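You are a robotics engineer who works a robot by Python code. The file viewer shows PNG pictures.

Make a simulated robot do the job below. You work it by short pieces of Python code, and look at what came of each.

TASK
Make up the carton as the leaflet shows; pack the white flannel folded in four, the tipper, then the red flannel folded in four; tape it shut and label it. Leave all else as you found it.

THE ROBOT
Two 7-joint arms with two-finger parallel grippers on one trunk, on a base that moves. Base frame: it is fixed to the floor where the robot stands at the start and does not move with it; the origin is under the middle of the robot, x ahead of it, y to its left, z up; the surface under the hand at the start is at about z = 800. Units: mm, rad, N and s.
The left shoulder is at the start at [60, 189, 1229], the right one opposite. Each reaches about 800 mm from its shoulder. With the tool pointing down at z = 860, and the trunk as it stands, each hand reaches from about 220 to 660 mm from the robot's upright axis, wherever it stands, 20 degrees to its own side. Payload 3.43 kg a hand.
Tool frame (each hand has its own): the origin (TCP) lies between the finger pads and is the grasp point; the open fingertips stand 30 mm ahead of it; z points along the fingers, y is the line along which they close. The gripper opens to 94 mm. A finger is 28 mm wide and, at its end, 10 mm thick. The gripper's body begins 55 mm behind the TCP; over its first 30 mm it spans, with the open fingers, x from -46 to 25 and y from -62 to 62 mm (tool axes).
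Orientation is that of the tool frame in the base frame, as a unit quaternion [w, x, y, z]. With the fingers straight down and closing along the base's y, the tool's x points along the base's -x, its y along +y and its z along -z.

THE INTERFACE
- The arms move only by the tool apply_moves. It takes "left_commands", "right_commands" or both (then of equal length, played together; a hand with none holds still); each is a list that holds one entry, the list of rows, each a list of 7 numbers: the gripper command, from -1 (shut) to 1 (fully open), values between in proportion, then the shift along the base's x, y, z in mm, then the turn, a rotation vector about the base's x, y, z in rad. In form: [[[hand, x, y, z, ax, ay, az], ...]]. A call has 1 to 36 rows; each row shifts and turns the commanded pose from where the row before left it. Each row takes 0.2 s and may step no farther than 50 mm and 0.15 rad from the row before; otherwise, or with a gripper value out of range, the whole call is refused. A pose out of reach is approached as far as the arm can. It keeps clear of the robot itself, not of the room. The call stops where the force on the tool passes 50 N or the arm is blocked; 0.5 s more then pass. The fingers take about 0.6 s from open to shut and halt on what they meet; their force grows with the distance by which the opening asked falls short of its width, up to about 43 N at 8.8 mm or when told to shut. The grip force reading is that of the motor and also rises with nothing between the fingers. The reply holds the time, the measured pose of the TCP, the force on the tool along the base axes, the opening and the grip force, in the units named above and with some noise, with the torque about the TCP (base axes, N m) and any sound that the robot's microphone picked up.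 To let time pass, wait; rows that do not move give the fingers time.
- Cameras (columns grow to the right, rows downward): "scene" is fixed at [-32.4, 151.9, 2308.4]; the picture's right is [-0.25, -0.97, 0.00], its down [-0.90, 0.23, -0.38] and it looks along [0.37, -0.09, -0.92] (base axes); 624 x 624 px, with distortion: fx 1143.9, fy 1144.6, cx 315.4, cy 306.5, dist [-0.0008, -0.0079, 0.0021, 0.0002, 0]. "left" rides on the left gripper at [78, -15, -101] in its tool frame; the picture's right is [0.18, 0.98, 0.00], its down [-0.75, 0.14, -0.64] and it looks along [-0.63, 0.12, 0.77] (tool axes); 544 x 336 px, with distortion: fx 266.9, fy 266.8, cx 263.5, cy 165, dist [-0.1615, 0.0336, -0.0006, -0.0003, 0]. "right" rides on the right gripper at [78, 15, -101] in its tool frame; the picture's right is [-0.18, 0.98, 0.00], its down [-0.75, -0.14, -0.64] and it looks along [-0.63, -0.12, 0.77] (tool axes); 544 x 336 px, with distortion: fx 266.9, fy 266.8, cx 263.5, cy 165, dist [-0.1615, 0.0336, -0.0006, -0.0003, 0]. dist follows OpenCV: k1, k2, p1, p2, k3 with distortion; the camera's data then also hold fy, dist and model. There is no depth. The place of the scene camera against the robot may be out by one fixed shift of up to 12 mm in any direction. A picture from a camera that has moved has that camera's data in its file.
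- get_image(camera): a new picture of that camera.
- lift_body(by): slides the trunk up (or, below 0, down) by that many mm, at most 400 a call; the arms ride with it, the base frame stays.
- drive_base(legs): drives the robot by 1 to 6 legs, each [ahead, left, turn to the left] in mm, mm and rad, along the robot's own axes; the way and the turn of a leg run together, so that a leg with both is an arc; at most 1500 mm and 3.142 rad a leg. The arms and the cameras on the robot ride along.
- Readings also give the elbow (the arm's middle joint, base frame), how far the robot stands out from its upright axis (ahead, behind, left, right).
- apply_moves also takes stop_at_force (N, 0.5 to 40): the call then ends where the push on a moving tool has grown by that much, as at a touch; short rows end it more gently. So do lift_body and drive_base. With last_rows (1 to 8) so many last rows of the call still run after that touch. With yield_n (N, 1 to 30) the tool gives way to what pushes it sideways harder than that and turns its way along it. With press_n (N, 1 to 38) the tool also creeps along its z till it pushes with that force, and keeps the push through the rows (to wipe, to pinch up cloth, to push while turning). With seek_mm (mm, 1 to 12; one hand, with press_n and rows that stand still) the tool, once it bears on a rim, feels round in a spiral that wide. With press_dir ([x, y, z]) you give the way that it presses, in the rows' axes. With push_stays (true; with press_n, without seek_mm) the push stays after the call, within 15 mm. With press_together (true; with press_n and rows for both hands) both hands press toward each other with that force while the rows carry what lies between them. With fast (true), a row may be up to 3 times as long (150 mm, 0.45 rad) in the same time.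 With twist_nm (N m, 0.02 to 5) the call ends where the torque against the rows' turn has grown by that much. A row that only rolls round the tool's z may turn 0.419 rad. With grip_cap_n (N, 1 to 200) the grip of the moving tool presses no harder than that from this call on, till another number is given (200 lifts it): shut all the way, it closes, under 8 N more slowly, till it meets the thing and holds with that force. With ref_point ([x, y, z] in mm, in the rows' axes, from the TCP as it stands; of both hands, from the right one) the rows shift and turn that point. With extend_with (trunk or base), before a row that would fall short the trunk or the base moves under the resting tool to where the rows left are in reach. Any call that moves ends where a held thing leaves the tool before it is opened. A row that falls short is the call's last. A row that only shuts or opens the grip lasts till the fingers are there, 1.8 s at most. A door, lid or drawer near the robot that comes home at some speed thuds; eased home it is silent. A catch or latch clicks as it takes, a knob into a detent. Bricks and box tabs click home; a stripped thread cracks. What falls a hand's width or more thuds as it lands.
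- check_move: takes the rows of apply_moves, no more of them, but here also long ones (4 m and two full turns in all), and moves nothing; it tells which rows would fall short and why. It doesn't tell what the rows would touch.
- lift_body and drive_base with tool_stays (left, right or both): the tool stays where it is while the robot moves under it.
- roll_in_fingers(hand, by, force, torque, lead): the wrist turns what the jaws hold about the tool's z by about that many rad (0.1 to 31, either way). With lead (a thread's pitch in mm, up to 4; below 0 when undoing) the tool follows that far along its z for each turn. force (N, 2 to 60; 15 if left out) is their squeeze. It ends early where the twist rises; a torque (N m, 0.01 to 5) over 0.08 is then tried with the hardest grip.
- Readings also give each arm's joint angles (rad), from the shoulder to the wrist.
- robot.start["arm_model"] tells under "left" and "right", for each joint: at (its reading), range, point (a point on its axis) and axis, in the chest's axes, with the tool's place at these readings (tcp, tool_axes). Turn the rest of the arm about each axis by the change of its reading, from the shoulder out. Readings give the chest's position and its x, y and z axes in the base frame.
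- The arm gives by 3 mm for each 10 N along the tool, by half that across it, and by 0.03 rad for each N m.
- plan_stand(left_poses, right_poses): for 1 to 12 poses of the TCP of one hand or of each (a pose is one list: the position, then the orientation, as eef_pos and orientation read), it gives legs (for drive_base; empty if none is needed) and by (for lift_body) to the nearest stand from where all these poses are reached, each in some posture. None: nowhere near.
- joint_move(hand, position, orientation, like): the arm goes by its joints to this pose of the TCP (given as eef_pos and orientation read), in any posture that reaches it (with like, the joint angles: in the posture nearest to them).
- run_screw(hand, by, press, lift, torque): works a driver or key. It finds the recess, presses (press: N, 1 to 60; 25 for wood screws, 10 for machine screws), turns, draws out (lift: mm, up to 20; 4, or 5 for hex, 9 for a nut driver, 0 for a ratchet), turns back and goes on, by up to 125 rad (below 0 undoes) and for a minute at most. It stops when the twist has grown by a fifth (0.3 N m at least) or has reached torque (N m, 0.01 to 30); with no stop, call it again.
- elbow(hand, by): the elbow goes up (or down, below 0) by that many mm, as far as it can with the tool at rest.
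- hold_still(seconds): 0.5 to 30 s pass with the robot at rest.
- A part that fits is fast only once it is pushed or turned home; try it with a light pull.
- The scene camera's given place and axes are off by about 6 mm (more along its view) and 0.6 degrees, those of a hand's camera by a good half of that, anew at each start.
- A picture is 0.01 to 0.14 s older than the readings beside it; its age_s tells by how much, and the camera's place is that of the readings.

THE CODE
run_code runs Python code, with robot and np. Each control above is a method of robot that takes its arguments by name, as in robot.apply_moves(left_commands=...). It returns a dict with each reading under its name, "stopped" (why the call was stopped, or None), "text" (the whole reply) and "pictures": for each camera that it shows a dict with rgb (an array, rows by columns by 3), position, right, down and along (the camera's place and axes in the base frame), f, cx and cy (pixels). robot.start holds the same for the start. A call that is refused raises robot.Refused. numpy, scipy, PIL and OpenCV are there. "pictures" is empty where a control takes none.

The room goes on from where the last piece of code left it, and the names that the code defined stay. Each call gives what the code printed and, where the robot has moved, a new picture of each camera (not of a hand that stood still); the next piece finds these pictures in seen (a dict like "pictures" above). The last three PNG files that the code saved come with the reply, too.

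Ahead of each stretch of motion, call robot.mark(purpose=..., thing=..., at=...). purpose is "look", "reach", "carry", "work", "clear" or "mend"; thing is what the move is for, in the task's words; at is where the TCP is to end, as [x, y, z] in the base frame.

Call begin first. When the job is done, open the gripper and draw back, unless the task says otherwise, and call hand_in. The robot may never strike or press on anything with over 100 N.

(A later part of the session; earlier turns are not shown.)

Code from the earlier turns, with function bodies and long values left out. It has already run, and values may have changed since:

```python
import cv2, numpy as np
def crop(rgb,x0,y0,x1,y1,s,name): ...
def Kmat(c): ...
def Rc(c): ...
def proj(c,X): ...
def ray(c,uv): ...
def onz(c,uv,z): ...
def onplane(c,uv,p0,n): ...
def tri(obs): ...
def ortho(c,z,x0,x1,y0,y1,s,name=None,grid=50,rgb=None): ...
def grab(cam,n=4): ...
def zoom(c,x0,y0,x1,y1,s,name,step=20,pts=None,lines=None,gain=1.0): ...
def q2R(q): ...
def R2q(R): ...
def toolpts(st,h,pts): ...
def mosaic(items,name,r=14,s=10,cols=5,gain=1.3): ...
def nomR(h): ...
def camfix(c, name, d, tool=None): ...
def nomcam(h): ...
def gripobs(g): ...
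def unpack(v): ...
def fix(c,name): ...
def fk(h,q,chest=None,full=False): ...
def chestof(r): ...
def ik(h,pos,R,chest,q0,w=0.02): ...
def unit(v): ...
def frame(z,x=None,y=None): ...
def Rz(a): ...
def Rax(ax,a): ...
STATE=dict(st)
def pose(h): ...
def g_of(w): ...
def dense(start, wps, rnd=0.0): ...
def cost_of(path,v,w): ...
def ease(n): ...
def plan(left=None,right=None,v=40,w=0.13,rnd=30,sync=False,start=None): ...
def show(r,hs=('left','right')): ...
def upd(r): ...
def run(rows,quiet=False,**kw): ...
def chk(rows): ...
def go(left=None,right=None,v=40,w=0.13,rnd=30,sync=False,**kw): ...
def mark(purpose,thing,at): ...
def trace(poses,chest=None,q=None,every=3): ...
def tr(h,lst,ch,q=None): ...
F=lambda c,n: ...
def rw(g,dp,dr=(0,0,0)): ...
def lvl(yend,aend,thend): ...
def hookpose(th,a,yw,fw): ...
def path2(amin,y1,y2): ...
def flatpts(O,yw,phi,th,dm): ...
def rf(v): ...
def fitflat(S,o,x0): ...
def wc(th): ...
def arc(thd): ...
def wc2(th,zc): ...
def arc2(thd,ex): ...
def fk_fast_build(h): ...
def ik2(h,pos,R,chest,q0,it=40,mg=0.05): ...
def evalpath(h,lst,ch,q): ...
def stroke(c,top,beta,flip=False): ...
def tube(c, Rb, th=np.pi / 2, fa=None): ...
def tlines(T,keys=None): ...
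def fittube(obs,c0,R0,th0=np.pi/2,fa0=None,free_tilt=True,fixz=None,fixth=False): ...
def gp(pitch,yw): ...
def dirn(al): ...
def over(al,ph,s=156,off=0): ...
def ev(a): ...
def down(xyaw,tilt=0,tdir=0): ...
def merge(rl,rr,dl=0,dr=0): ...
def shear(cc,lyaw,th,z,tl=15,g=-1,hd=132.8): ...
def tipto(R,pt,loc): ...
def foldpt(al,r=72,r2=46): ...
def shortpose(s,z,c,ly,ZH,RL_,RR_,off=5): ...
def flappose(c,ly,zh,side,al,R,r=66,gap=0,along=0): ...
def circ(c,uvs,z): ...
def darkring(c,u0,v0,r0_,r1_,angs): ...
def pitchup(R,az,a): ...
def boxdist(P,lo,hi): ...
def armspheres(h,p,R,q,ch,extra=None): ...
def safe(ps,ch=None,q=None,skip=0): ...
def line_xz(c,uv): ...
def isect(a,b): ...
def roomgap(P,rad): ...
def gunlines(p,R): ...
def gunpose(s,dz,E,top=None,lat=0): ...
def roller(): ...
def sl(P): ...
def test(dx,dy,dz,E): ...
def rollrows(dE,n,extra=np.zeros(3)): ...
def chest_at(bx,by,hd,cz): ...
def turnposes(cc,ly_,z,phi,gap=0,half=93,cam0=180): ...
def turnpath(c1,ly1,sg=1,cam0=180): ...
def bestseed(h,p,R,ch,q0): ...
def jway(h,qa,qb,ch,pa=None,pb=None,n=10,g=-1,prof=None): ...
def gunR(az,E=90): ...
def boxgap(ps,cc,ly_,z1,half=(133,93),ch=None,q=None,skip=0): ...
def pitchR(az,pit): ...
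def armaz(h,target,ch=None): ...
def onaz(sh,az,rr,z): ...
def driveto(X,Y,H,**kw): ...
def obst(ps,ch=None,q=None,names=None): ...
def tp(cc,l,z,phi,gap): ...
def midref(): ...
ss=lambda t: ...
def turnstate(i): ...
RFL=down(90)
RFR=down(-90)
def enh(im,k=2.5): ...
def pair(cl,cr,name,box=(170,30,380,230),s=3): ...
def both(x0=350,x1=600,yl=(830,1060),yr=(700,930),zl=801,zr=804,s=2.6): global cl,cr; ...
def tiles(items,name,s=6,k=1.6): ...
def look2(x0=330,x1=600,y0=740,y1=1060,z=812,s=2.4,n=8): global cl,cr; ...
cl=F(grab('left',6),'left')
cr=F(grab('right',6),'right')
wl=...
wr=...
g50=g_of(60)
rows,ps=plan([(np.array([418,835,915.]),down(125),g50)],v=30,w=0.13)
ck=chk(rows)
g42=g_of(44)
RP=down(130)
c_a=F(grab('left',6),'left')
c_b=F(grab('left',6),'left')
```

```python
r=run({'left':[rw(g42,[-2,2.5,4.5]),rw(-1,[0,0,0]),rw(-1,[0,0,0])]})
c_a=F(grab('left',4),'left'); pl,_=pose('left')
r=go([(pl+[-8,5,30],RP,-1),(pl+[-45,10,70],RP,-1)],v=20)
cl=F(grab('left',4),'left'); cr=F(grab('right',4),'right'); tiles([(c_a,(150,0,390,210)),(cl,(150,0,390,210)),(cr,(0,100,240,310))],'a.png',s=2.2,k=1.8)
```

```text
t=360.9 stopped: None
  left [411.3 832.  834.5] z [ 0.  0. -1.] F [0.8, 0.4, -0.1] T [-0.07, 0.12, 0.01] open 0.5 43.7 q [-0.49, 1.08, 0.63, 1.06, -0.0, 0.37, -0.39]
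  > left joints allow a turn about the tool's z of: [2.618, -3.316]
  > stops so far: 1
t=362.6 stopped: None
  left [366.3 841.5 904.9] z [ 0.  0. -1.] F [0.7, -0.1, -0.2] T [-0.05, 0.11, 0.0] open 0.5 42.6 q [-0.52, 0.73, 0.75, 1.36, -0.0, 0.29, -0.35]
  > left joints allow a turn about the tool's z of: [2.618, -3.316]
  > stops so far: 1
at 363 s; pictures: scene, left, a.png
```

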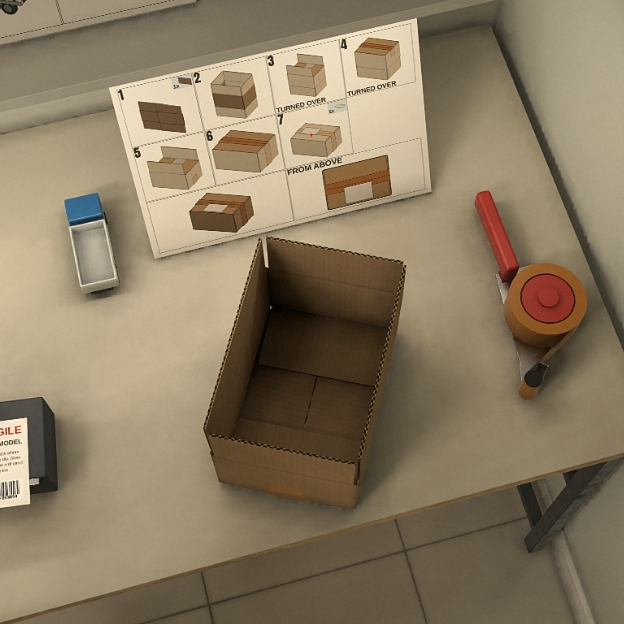

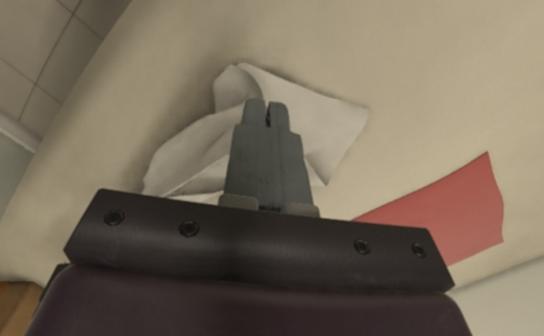

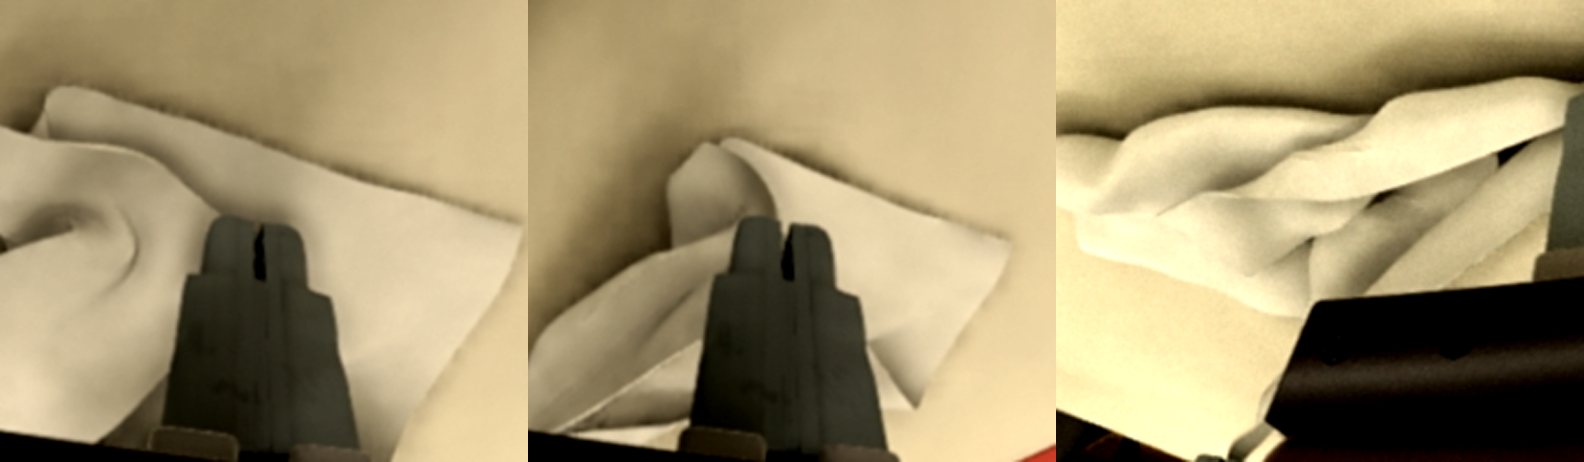

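```python
pl,_=pose('left'); pr,_=pose('right'); print(np.linalg.norm(pl-pr))
wl=[(np.array([385,885,990.]),down(110),-1),(np.array([440,935,1110.]),down(90,8,0),-1)]
wr=[(np.array([395,675,965.]),down(-55),-1),(np.array([440,725,1112.]),down(-90,8,0),-1)]
rows,ps=plan(wl,wr,v=24,w=0.12,sync=True); ck=chk(rows); safe(ps); print([round(np.linalg.norm(a[0]-b[0])) for a,b in zip(ps['left'],ps['right'])])
if 'every row' in ck['text']:
    r=run(rows); cl=F(grab('left',4),'left'); cr=F(grab('right',4),'right'); tiles([(cl,(150,0,390,230)),(cr,(150,0,390,230))],'a.png',s=3,k=1.6)
```

```text
231.92442734649578
14 rows: every row is in reach
gaps {('left', 'table'): (80, 0), ('right', 'table'): (27, 0), ('right', 'disp'): (61, 0), 'arms': (79, 0)}
[230, 226, 222, 219, 215, 212, 211, 211, 211, 210, 210, 210, 210, 210]
t=366.2 stopped: None
  left [ 439.6  935.5 1110.4] z [ 0.13 -0.   -0.99] F [1.0, 0.4, -0.3] T [-0.08, 0.14, 0.01] open 0.5 43.0 q [-0.25, 0.26, 0.58, 1.58, -0.05, 0.59, -1.29]
  right [ 439.7  725.3 1112.4] z [ 0.14 -0.   -0.99] F [0.1, 0.0, -0.2] T [0.02, 0.02, 0.04] open 1.5 43.1 q [-0.19, 0.39, 0.3, 1.79, -0.06, 0.52, -1.33]
  > left joints allow a turn about the tool's z of: [1.571, -4.189]
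  > right joints allow a turn about the tool's z of: [4.189, -1.571]
  > stops so far: 1
at 367 s; pictures: scene, right, left, a.png
```

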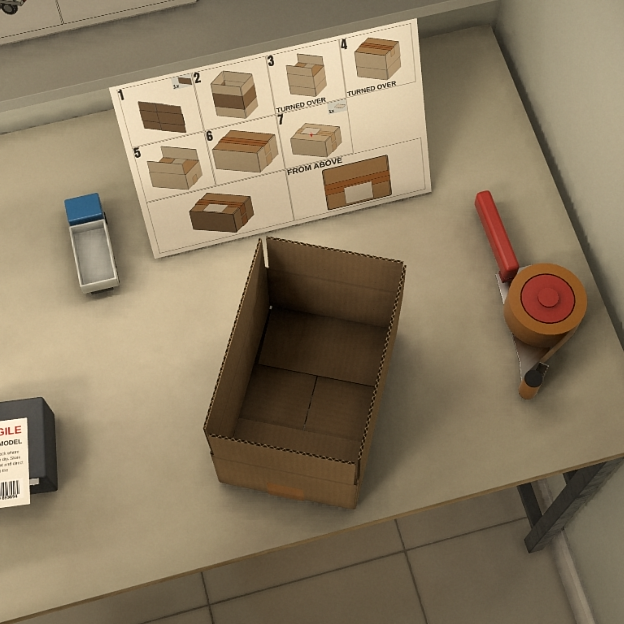

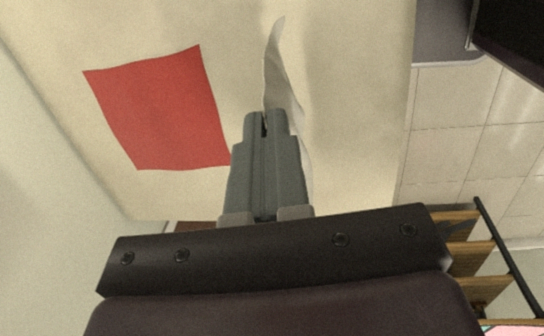

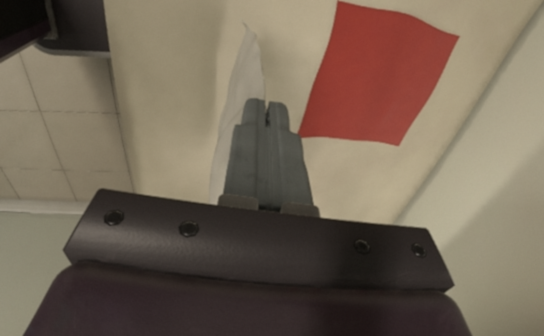

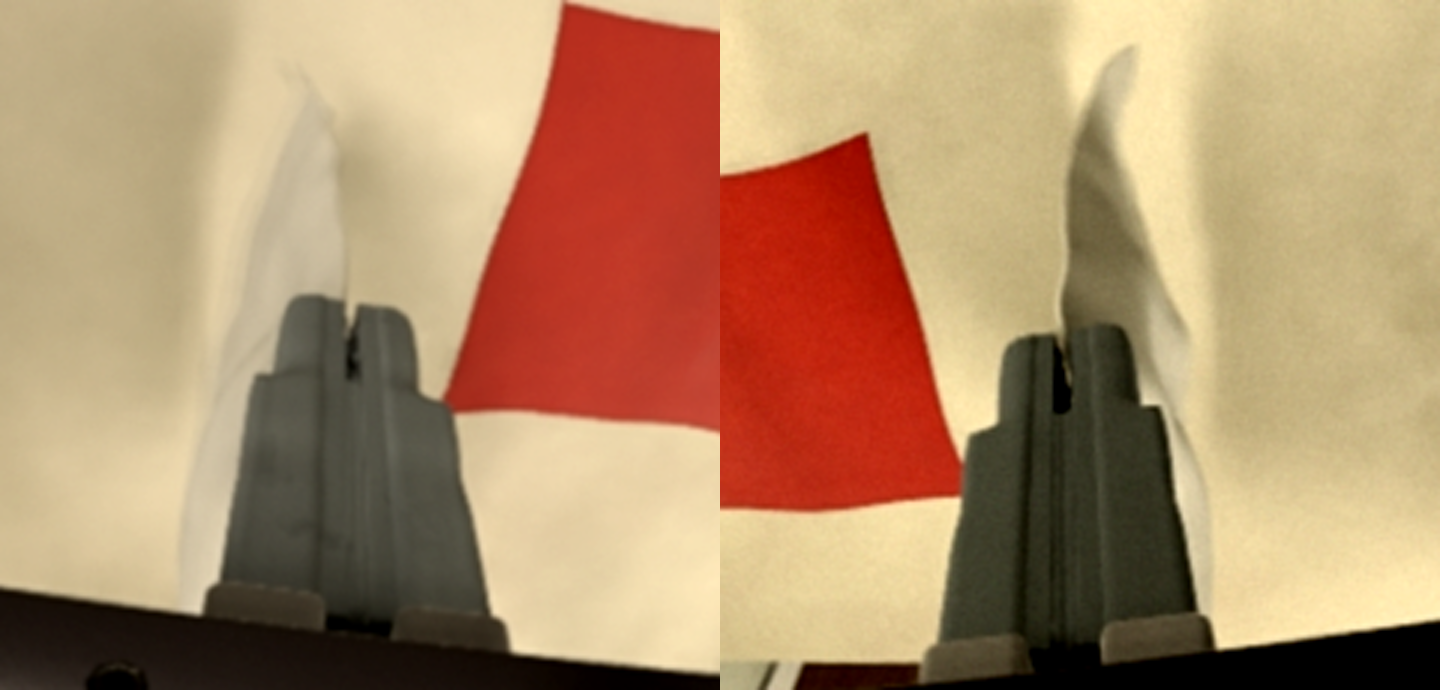

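```python
wl=[(np.array([545,941,1105.]),down(90,8,0),-1),(np.array([555,941,1088.]),down(90,8,0),-1),(np.array([430,941,960.]),down(90),-1),(np.array([312,941,845.]),down(90),-1)]
wr=[(np.array([545,719,1108.]),down(-90,8,0),-1),(np.array([555,719,1091.]),down(-90,8,0),-1),(np.array([430,719,963.]),down(-90),-1),(np.array([314,719,848.]),down(-90),-1)]
rows,ps=plan(wl,wr,v=20,w=0.12,sync=True); ck=chk(rows); safe(ps)
if 'every row' in ck['text']:
    mark('mend','white flannel',[314,719,848])
    r=run(rows); both(280,600,(800,1030),(630,860),s=2.2)
```

```text
25 rows: every row is in reach
gaps {('left', 'table'): (12, 24), ('left', 'shelf'): (92, 5), ('right', 'table'): (15, 24), ('right', 'shelf'): (90, 5), 'arms': (108, 24)}
t=374.0 stopped: None
  left [311.3 940.9 845.3] z [ 0. -0. -1.] F [0.6, 0.3, -0.5] T [-0.06, 0.08, 0.03] open 0.5 43.5 q [-0.32, 0.66, 1.09, 1.36, -0.07, 0.02, -1.2]
  right [312.7 719.4 848.6] z [ 0.01  0.   -1.  ] F [0.4, -0.1, 0.0] T [0.02, 0.03, 0.04] open 1.5 43.0 q [-0.24, 0.96, 0.54, 1.81, 0.0, -0.17, -1.33]
  > left joints allow a turn about the tool's z of: [4.538, -6.283]
  > right joints allow a turn about the tool's z of: [6.283, -1.571]
  > stops so far: 1
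at 374 s; pictures: scene, right, left, b.png, a.png
```

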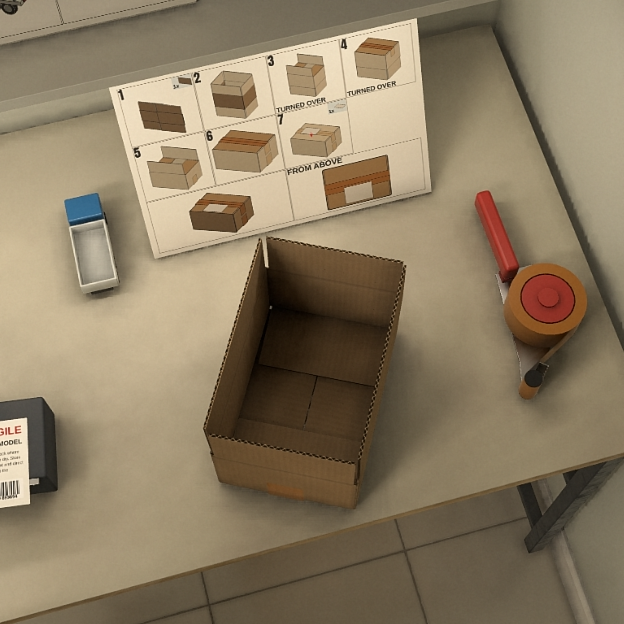

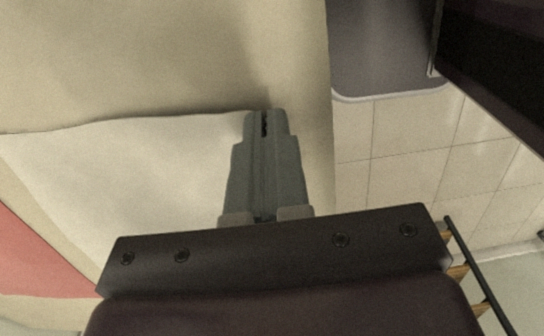

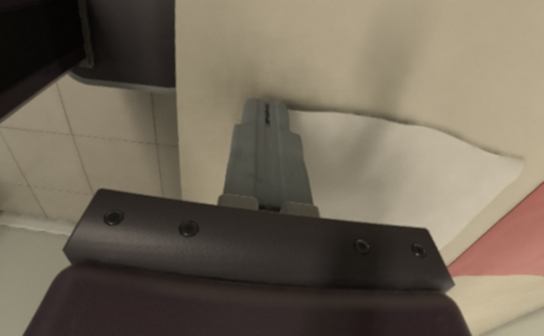

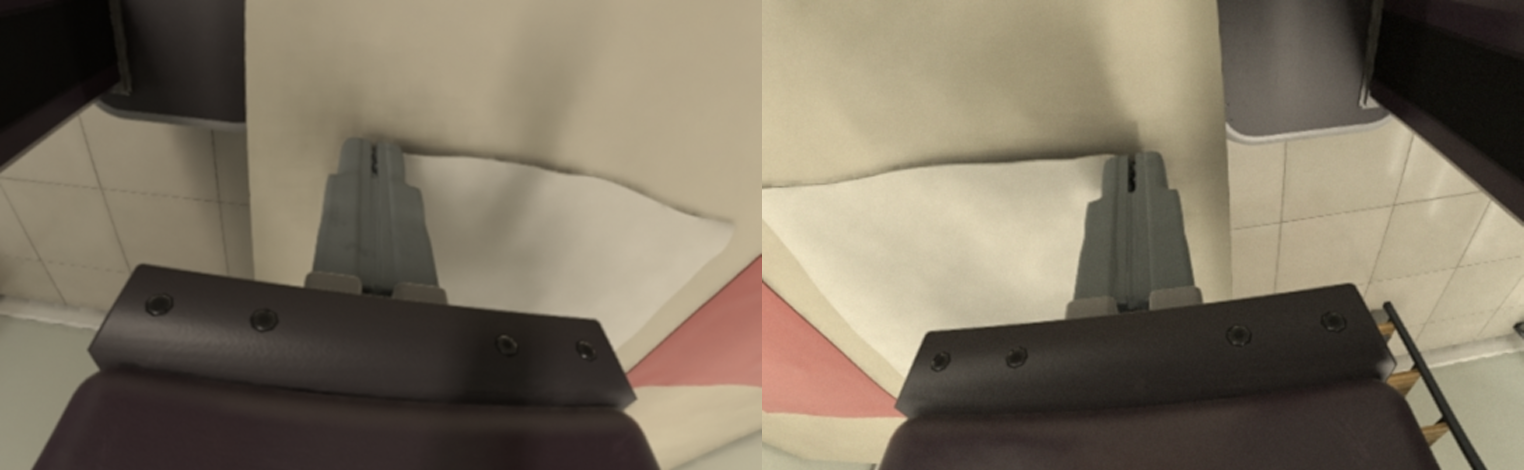

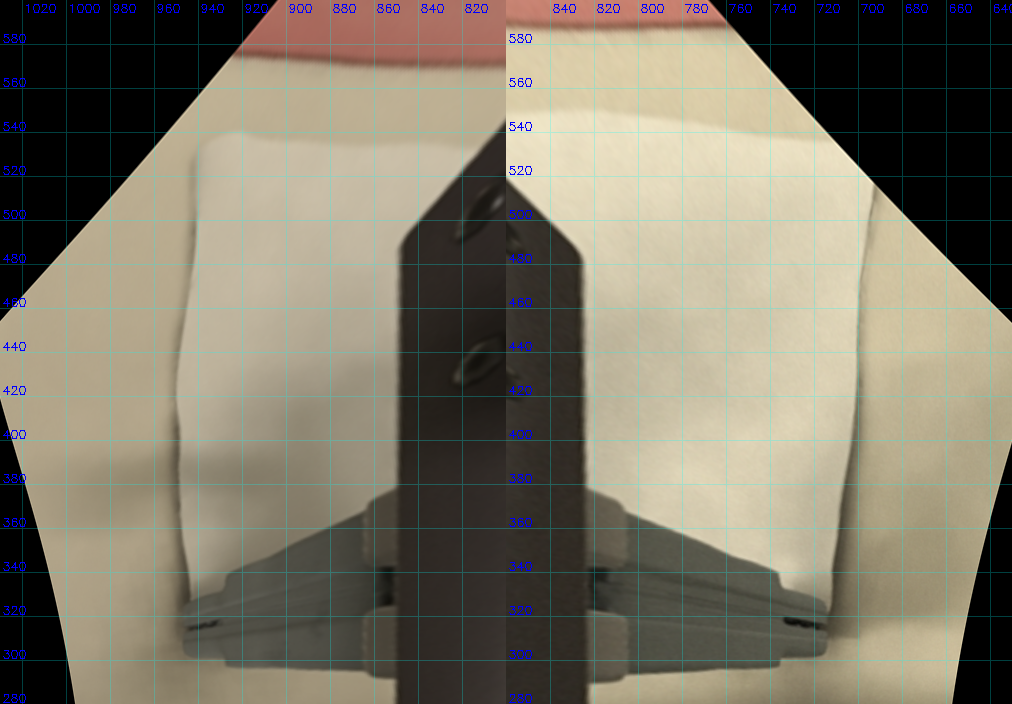

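```python
mark('work','white flannel (first fold)',[512,709,848])
wl=[(np.array([345,939,885.]),RFL,-1),(np.array([388,936,910.]),RFL,-1),(np.array([428,934,912.]),RFL,-1),(np.array([478,932,884.]),RFL,-1),(np.array([511,931,846.]),RFL,-1)]
wr=[(np.array([345,717,888.]),RFR,-1),(np.array([388,714,914.]),RFR,-1),(np.array([428,712,916.]),RFR,-1),(np.array([478,710,888.]),RFR,-1),(np.array([511,709,850.]),RFR,-1)]
r=go(wl,wr,v=19,sync=True,rnd=15); both(360,590,(780,1010),(640,870),s=2.4)
```

```text
t=377.6 stopped: None
  left [510.9 930.7 845.6] z [ 0. -0. -1.] F [1.2, 0.3, -0.1] T [-0.07, 0.17, 0.02] open 0.5 42.3 q [-0.21, 1.25, 0.43, 0.87, -0.0, 0.58, -1.37]
  right [511.7 708.7 849.4] z [ 0.  0. -1.] F [0.1, -0.2, 0.0] T [0.05, 0.0, 0.05] open 1.5 42.9 q [-0.11, 1.29, 0.27, 1.07, 0.0, 0.51, -1.46]
  > left joints allow a turn about the tool's z of: [1.571, -4.363]
  > right joints allow a turn about the tool's z of: [4.363, -1.571]
  > stops so far: 1
at 378 s; pictures: scene, right, left, b.png, a.png
```

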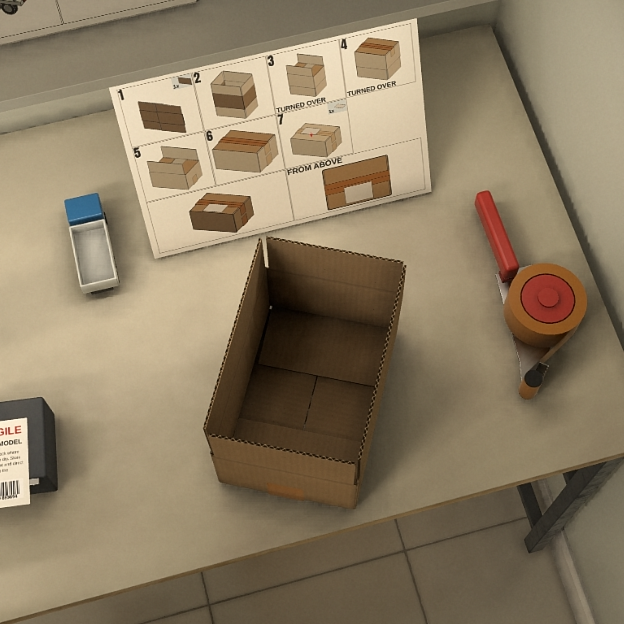

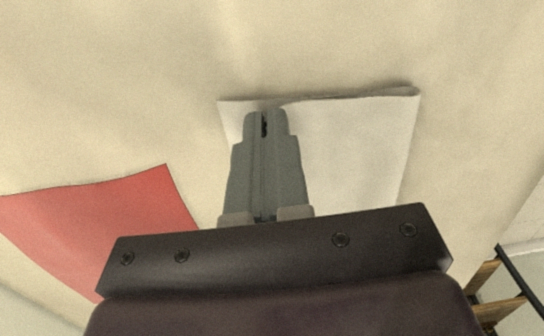

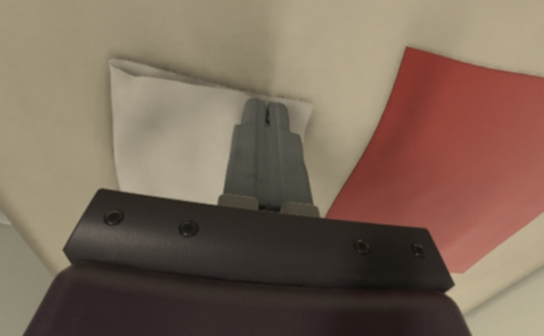

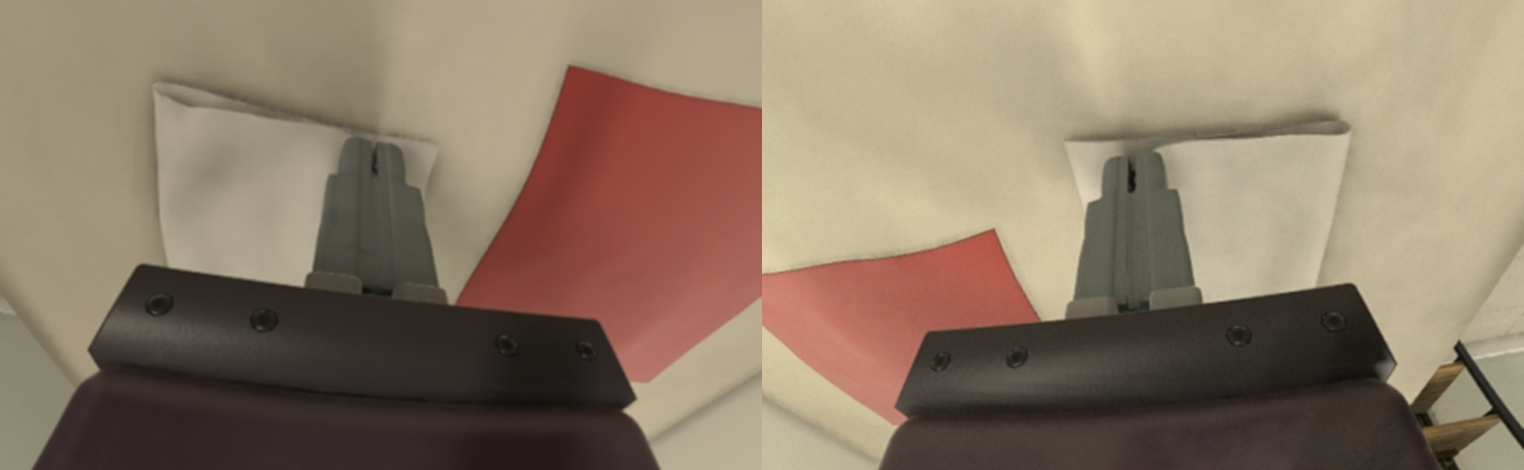

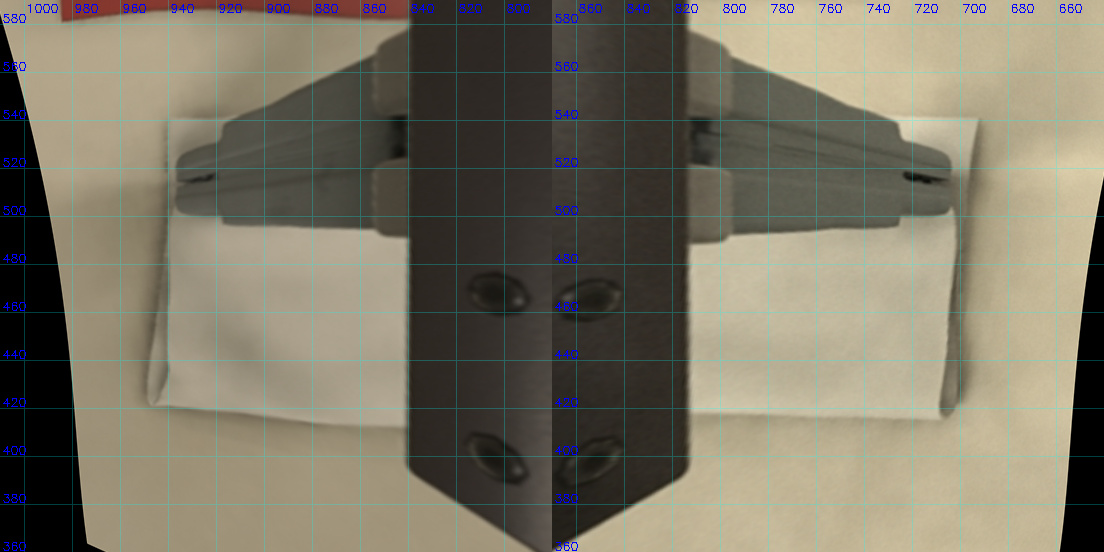

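```python
g30=g_of(30); g46=g_of(48)
rr=[rw(-1,[6,0,-3]),rw(g30,[2,0,0]),rw(g30,[12,0,0]),rw(g30,[14,0,3]),rw(g30,[4,0,22])]
r=run({'left':rr,'right':rr},quiet=True)
wl=[(np.array([520,932,890.]),down(135),g46),(np.array([480,930,875.]),down(180),g46)]
wr=[(np.array([500,660,950.]),RFR,1),(np.array([450,570,1000.]),down(-90,10,90),1)]
rows,ps=plan(wl,wr,v=35,w=0.14); ck=chk(rows); safe(ps)
mark('reach','white flannel (second fold)',[480,928,830])
r=run(rows); look2(380,580,660,1000,z=805,s=2.3)
```

```text
13 rows: every row is in reach
gaps {('left', 'table'): (36, 0), ('right', 'table'): (46, 0), ('right', 'disp'): (106, 12)}
t=382.2 stopped: None
  left [479.9 930.6 874.8] z [-0.01 -0.   -1.  ] F [0.2, 0.2, -0.3] T [-0.04, 0.04, 0.01] open 48.5 0.1 q [-0.22, 1.05, 0.53, 1.06, 0.01, 0.5, 0.21]
  right [448.6 570.1 999.7] z [-0.    0.17 -0.99] F [-0.2, 0.3, 0.0] T [-0.03, 0.0, 0.01] open 92.5 0.2 q [0.28, 0.72, 0.38, 1.53, 0.3, 0.58, -2.1]
  > left joints allow a turn about the tool's z of: [3.142, -2.793]
  > right joints allow a turn about the tool's z of: [5.061, -0.873]
  > stops so far: 1
at 382 s; pictures: scene, right, left, a.png
```

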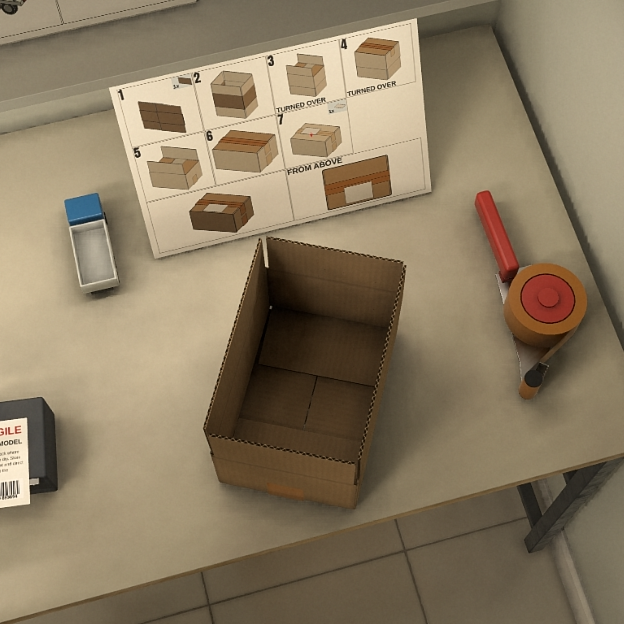

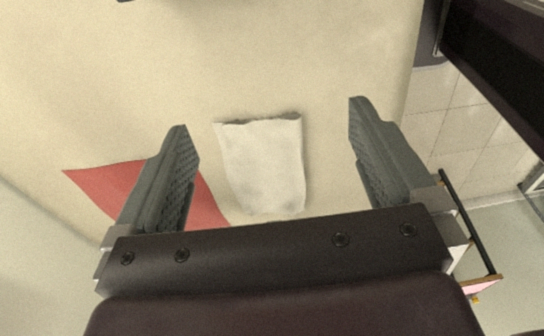

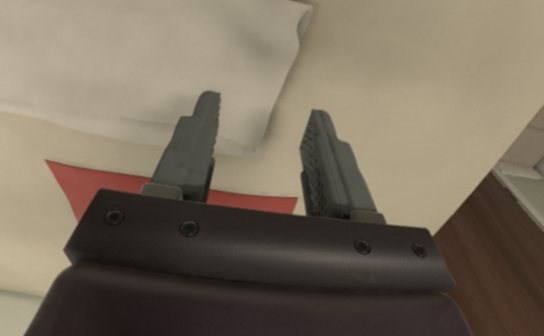

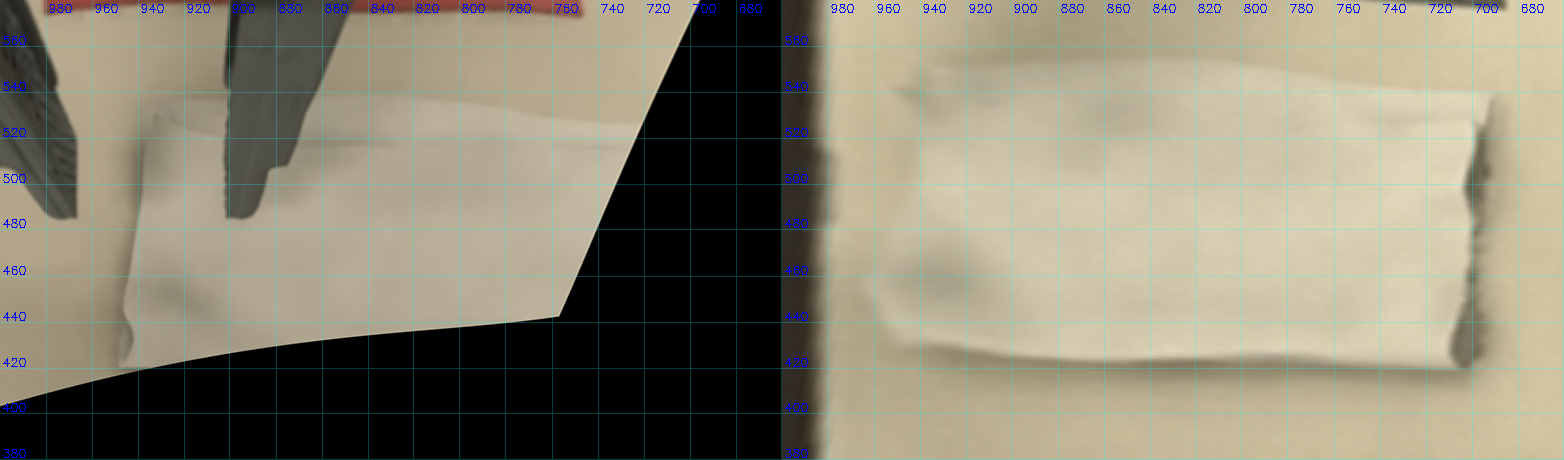

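```python
mark('reach','white flannel (second fold)',[478,925,829])
r=driveto(-26,745,0,tool_stays='left'); show(r,['left'])
cl=F(grab('left',6),'left'); ortho(cl,803,400,560,860,1000,4,'a.png',grid=10);
```

```text
base [-26.1, 747.9, -0.001] chest [-21.2, 749.4, 1260.7]
t=384.7 stopped: None
  left [479.6 933.1 875. ] z [-0.01  0.   -1.  ] F [0.7, 0.5, -0.5] T [-0.07, 0.1, 0.01] open 48.5 0.1 q [-0.01, 1.01, 0.57, 1.11, -0.0, 0.46, 0.02]
  > stops so far: 1
at 385 s; pictures: scene, right, a.png
```

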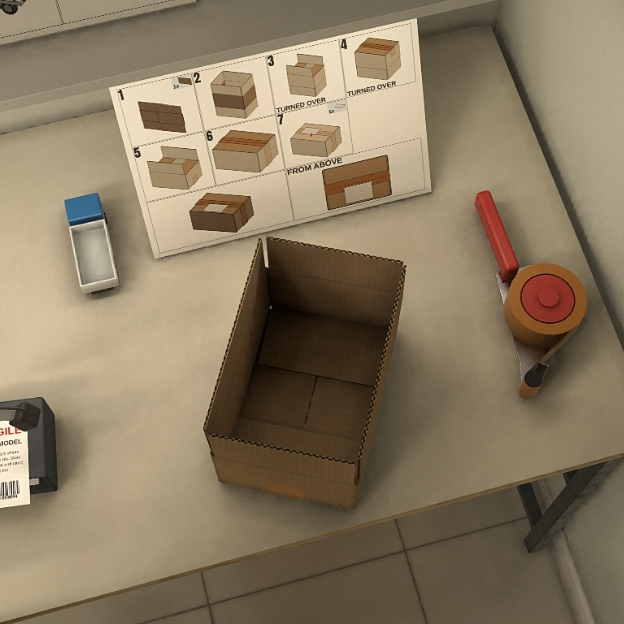

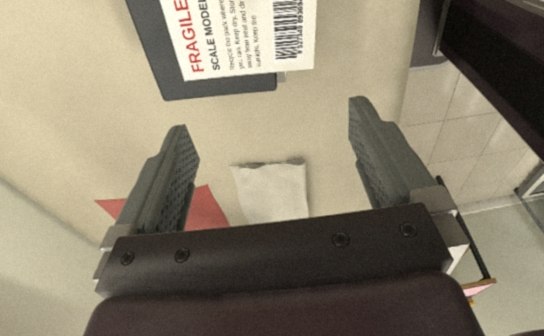

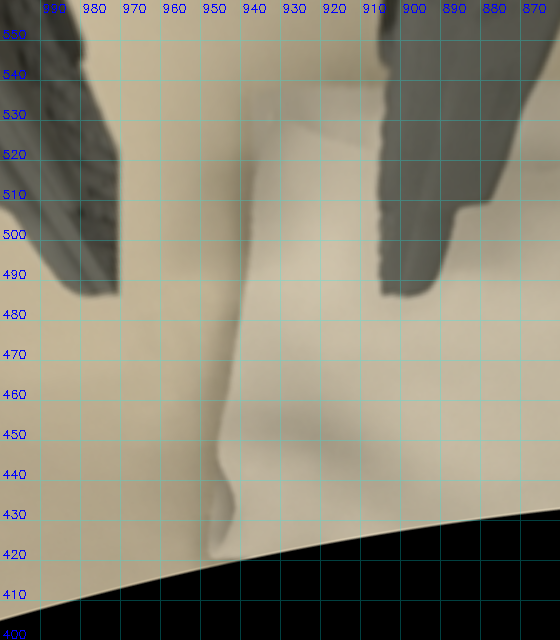

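```python
RLAB=F(grab('right',8),'right')
def pinch(h,xy,R,op,press=10,zt=None):
    g=g_of(op); zt=zt or (805 if h=='left' else 809)
    r=go(**{h:[(tipto(R,[xy[0],xy[1],zt+14],[0,0,30]),R,g),(tipto(R,[xy[0],xy[1],zt],[0,0,30]),R,g)]},v=24,rnd=5,quiet=True)
    r=run({h:[rw(g,[0,0,0])]*5},press_n=press,quiet=True); print(h,'press',STATE[h+'_force'],STATE[h+'_eef_pos'])
    r=run({h:[rw(-1,[0,0,0])]*3},press_n=press); return r
RP=down(177,2,-93)
r=pinch('left',(479,924),RP,46)
c_a=F(grab('left',4),'left'); pl,_=pose('left')
mark('work','white flannel (second fold)',[480,765,850])
r=go([(pl+[0,-5,25],RP,-1),(np.array([479,893,882.]),down(179),-1)],v=18)
look2(380,580,660,1000,z=805,s=2.3); tiles([(c_a,(170,0,370,200)),(cl,(170,0,370,200))],'b.png',s=3,k=1.8)
```

```text
left press [-0.8, 1.0, 9.5] [478.8, 924.3, 827.2]
t=388.2 stopped: None
  left [480.1 923.4 827.8] z [-0.   -0.03 -1.  ] F [1.3, -1.0, 10.7] T [-0.2, 0.15, 0.01] open 9.5 42.9 q [-0.02, 1.18, 0.54, 0.99, 0.09, 0.43, -0.11]
  > left joints allow a turn about the tool's z of: [2.793, -3.142]
  > stops so far: 1
t=389.8 stopped: None
  left [477.3 894.5 878. ] z [-0.  0. -1.] F [0.6, 0.5, -0.9] T [-0.07, 0.09, 0.01] open 8.5 43.2 q [-0.1, 1.0, 0.57, 1.12, 0.0, 0.45, 0.08]
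  > left joints allow a turn about the tool's z of: [2.967, -2.793]
  > stops so far: 1
at 390 s; pictures: scene, left, a.png, b.png
```

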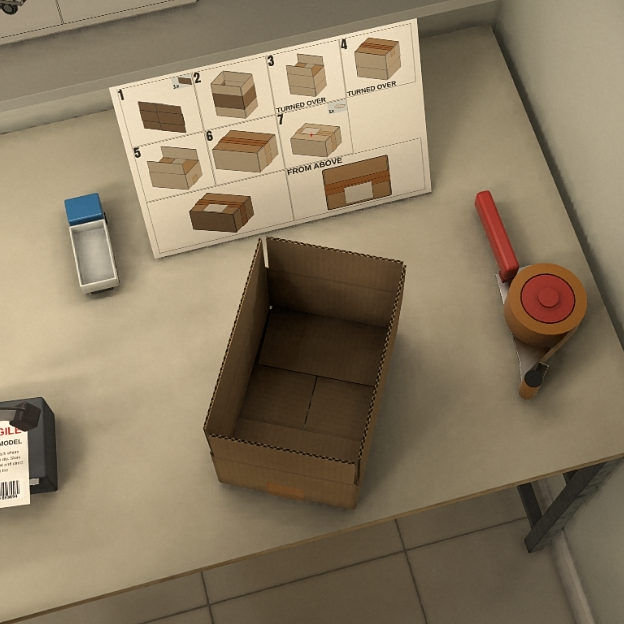

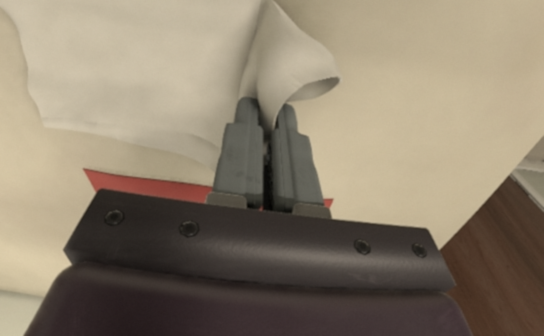

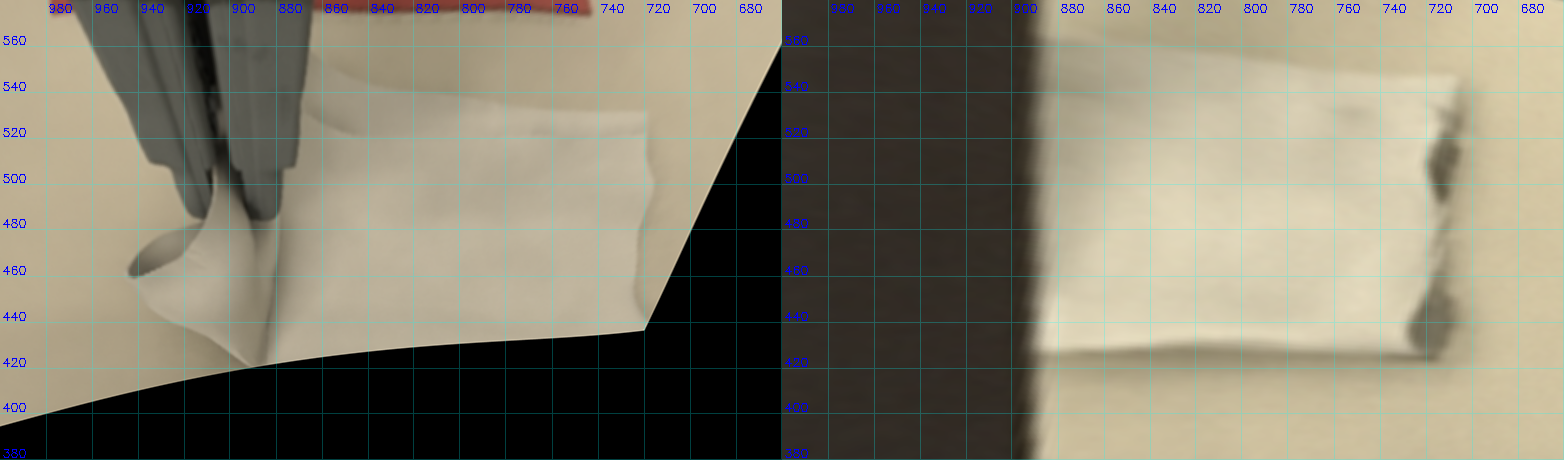

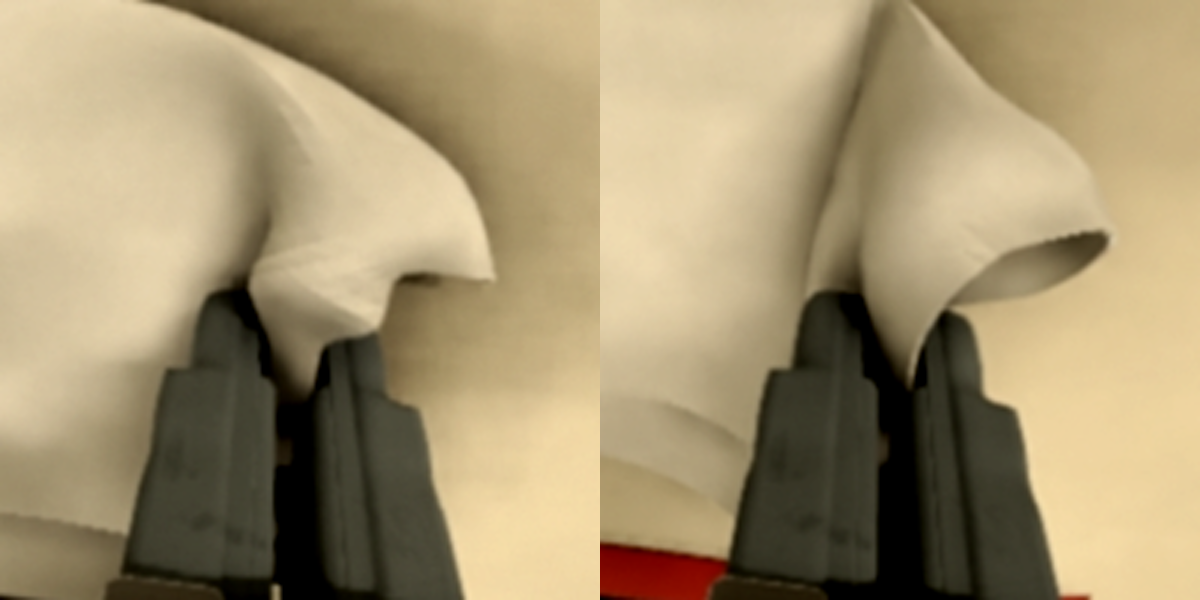

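```python
wl=[(np.array([478,862,897.]),down(180),-1),(np.array([478,827,899.]),down(180,5,90),-1),(np.array([478,788,877.]),down(180,14,90),-1),(np.array([478,759,851.]),down(180,22,90),-1)]
rows,ps=plan(wl,v=16,w=0.09,rnd=12); ck=chk(rows)
if 'every row' in ck['text']:
    r=run(rows); look2(380,580,660,900,z=808,s=3); tiles([(cl,(130,0,420,200))],'b.png',s=3.2,k=1.6)
```

```text
11 rows: every row is in reach
t=392.9 stopped: None
  left [479.6 758.5 850.7] z [ 0.    0.37 -0.93] F [0.6, -0.7, -0.8] T [0.09, 0.11, 0.05] open 3.2 43.4 q [-0.52, 1.41, 0.32, 0.71, -0.41, 0.94, 0.81]
  > left joints allow a turn about the tool's z of: [3.84, -2.094]
  > stops so far: 1
at 393 s; pictures: scene, left, a.png, b.png
```

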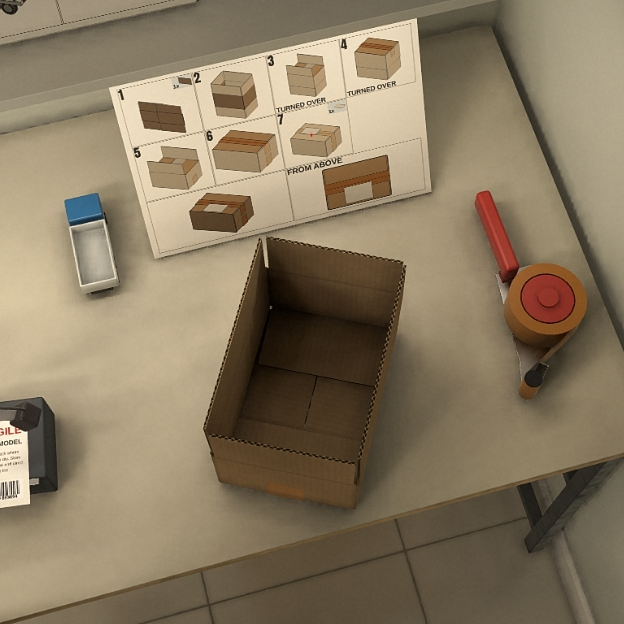

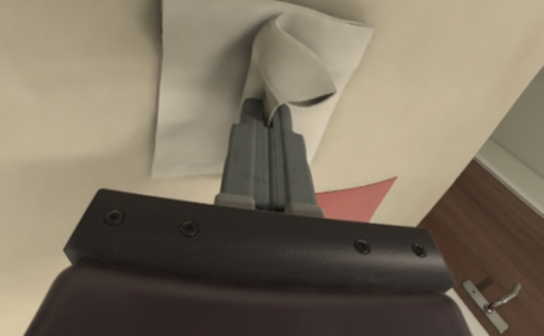

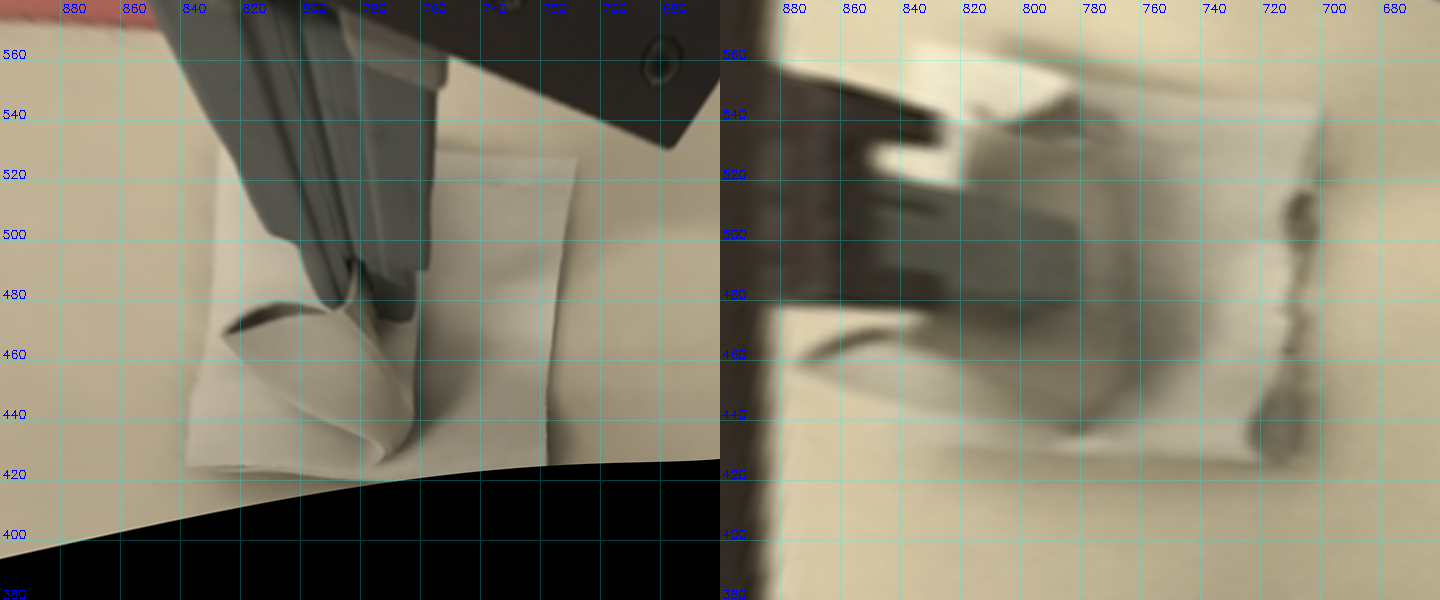

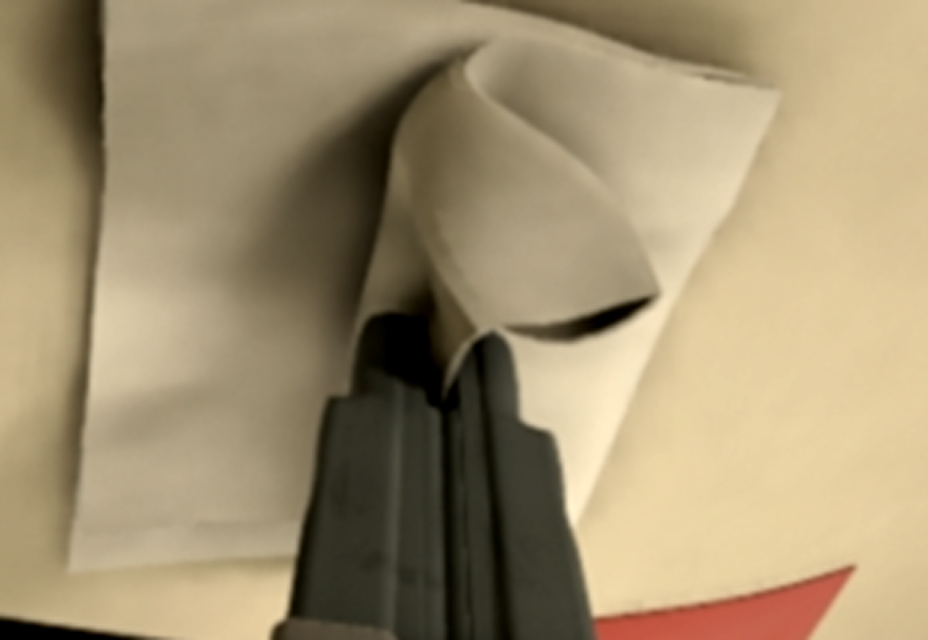

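```python
g60=g_of(56); p0,R0=pose('left')
r=run({'left':[rw(g60,[0,0,2]),rw(g60,[0,0,0])]},quiet=True)
c_a=F(grab('left',6),'left')
wl=[(np.array([463,757,855.]),down(180,12,90),g60),(np.array([460,730,852.]),down(180,5,90),g60),(np.array([460,688,850.]),down(180),g60),(np.array([462,700,885.]),down(180),g60),(np.array([462,770,915.]),down(180),g60)]
rows,ps=plan(wl,v=17,w=0.08,rnd=10); ck=chk(rows); safe(ps)
tiles([(c_a,(130,0,420,200))],'b.png',s=3.2,k=1.6)
```

```text
14 rows: every row is in reach
gaps {('left', 'table'): (17, 5)}
at 394 s; pictures: scene, left, b.png
```

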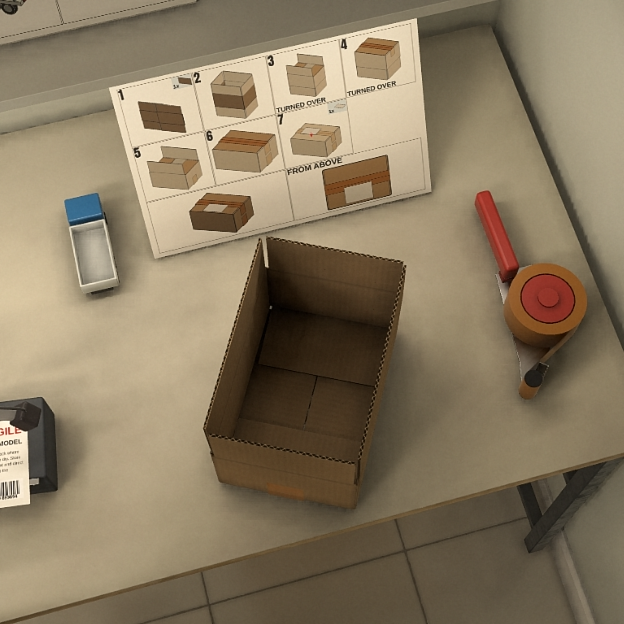

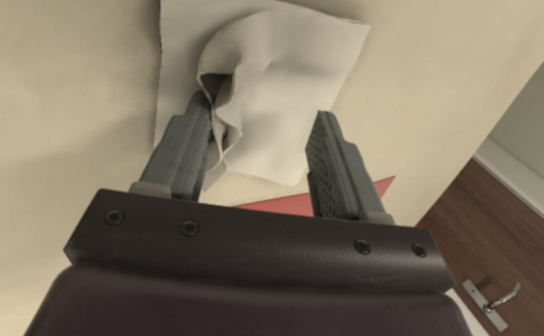

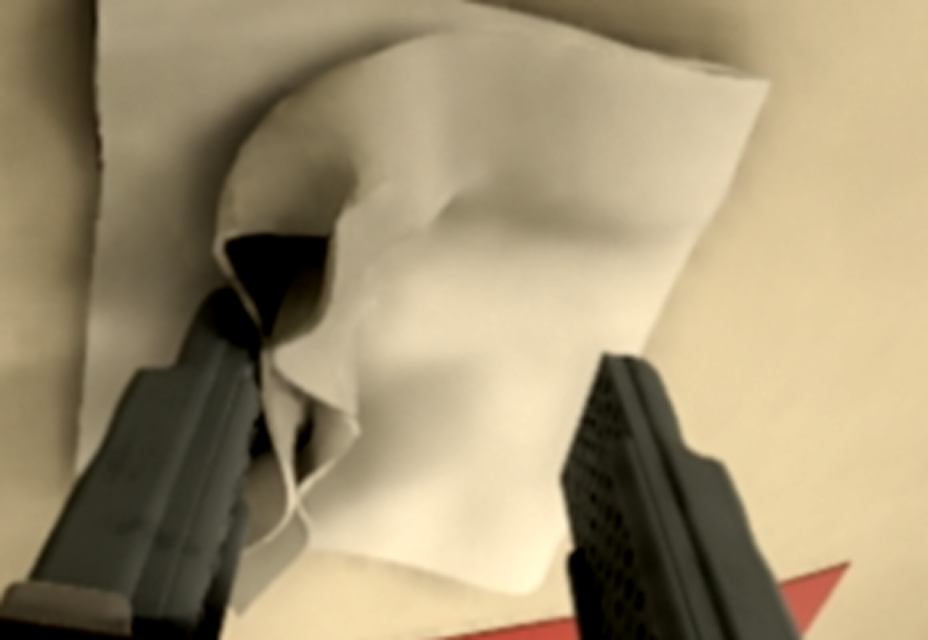

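```python
wl=[(np.array([478,735,853.]),down(180,10,90),g60),(np.array([476,690,851.]),down(180),g60),(np.array([472,700,885.]),down(180),g60),(np.array([465,765,905.]),down(180),g_of(70))]
rows,ps=plan(wl,v=17,w=0.08,rnd=10); ck=chk(rows)
mark('work','white flannel (second fold)',[476,690,851])
if 'every row' in ck['text']:
    r=run(rows); look2(380,580,660,900,z=810,s=3); tiles([(cl,(130,0,420,200)),(cr,(190,110,360,310))],'b.png',s=3.2,k=1.6)
```

```text
12 rows: every row is in reach
t=396.7 stopped: None
  left [465.2 764.7 905.2] z [ 0. -0. -1.] F [0.9, 0.4, -0.3] T [-0.08, 0.13, 0.01] open 68.8 0.0 q [-0.38, 0.97, 0.55, 1.09, 0.0, 0.54, 0.39]
  > left joints allow a turn about the tool's z of: [3.316, -2.618]
  > stops so far: 1
at 397 s; pictures: scene, left, a.png, b.png
```

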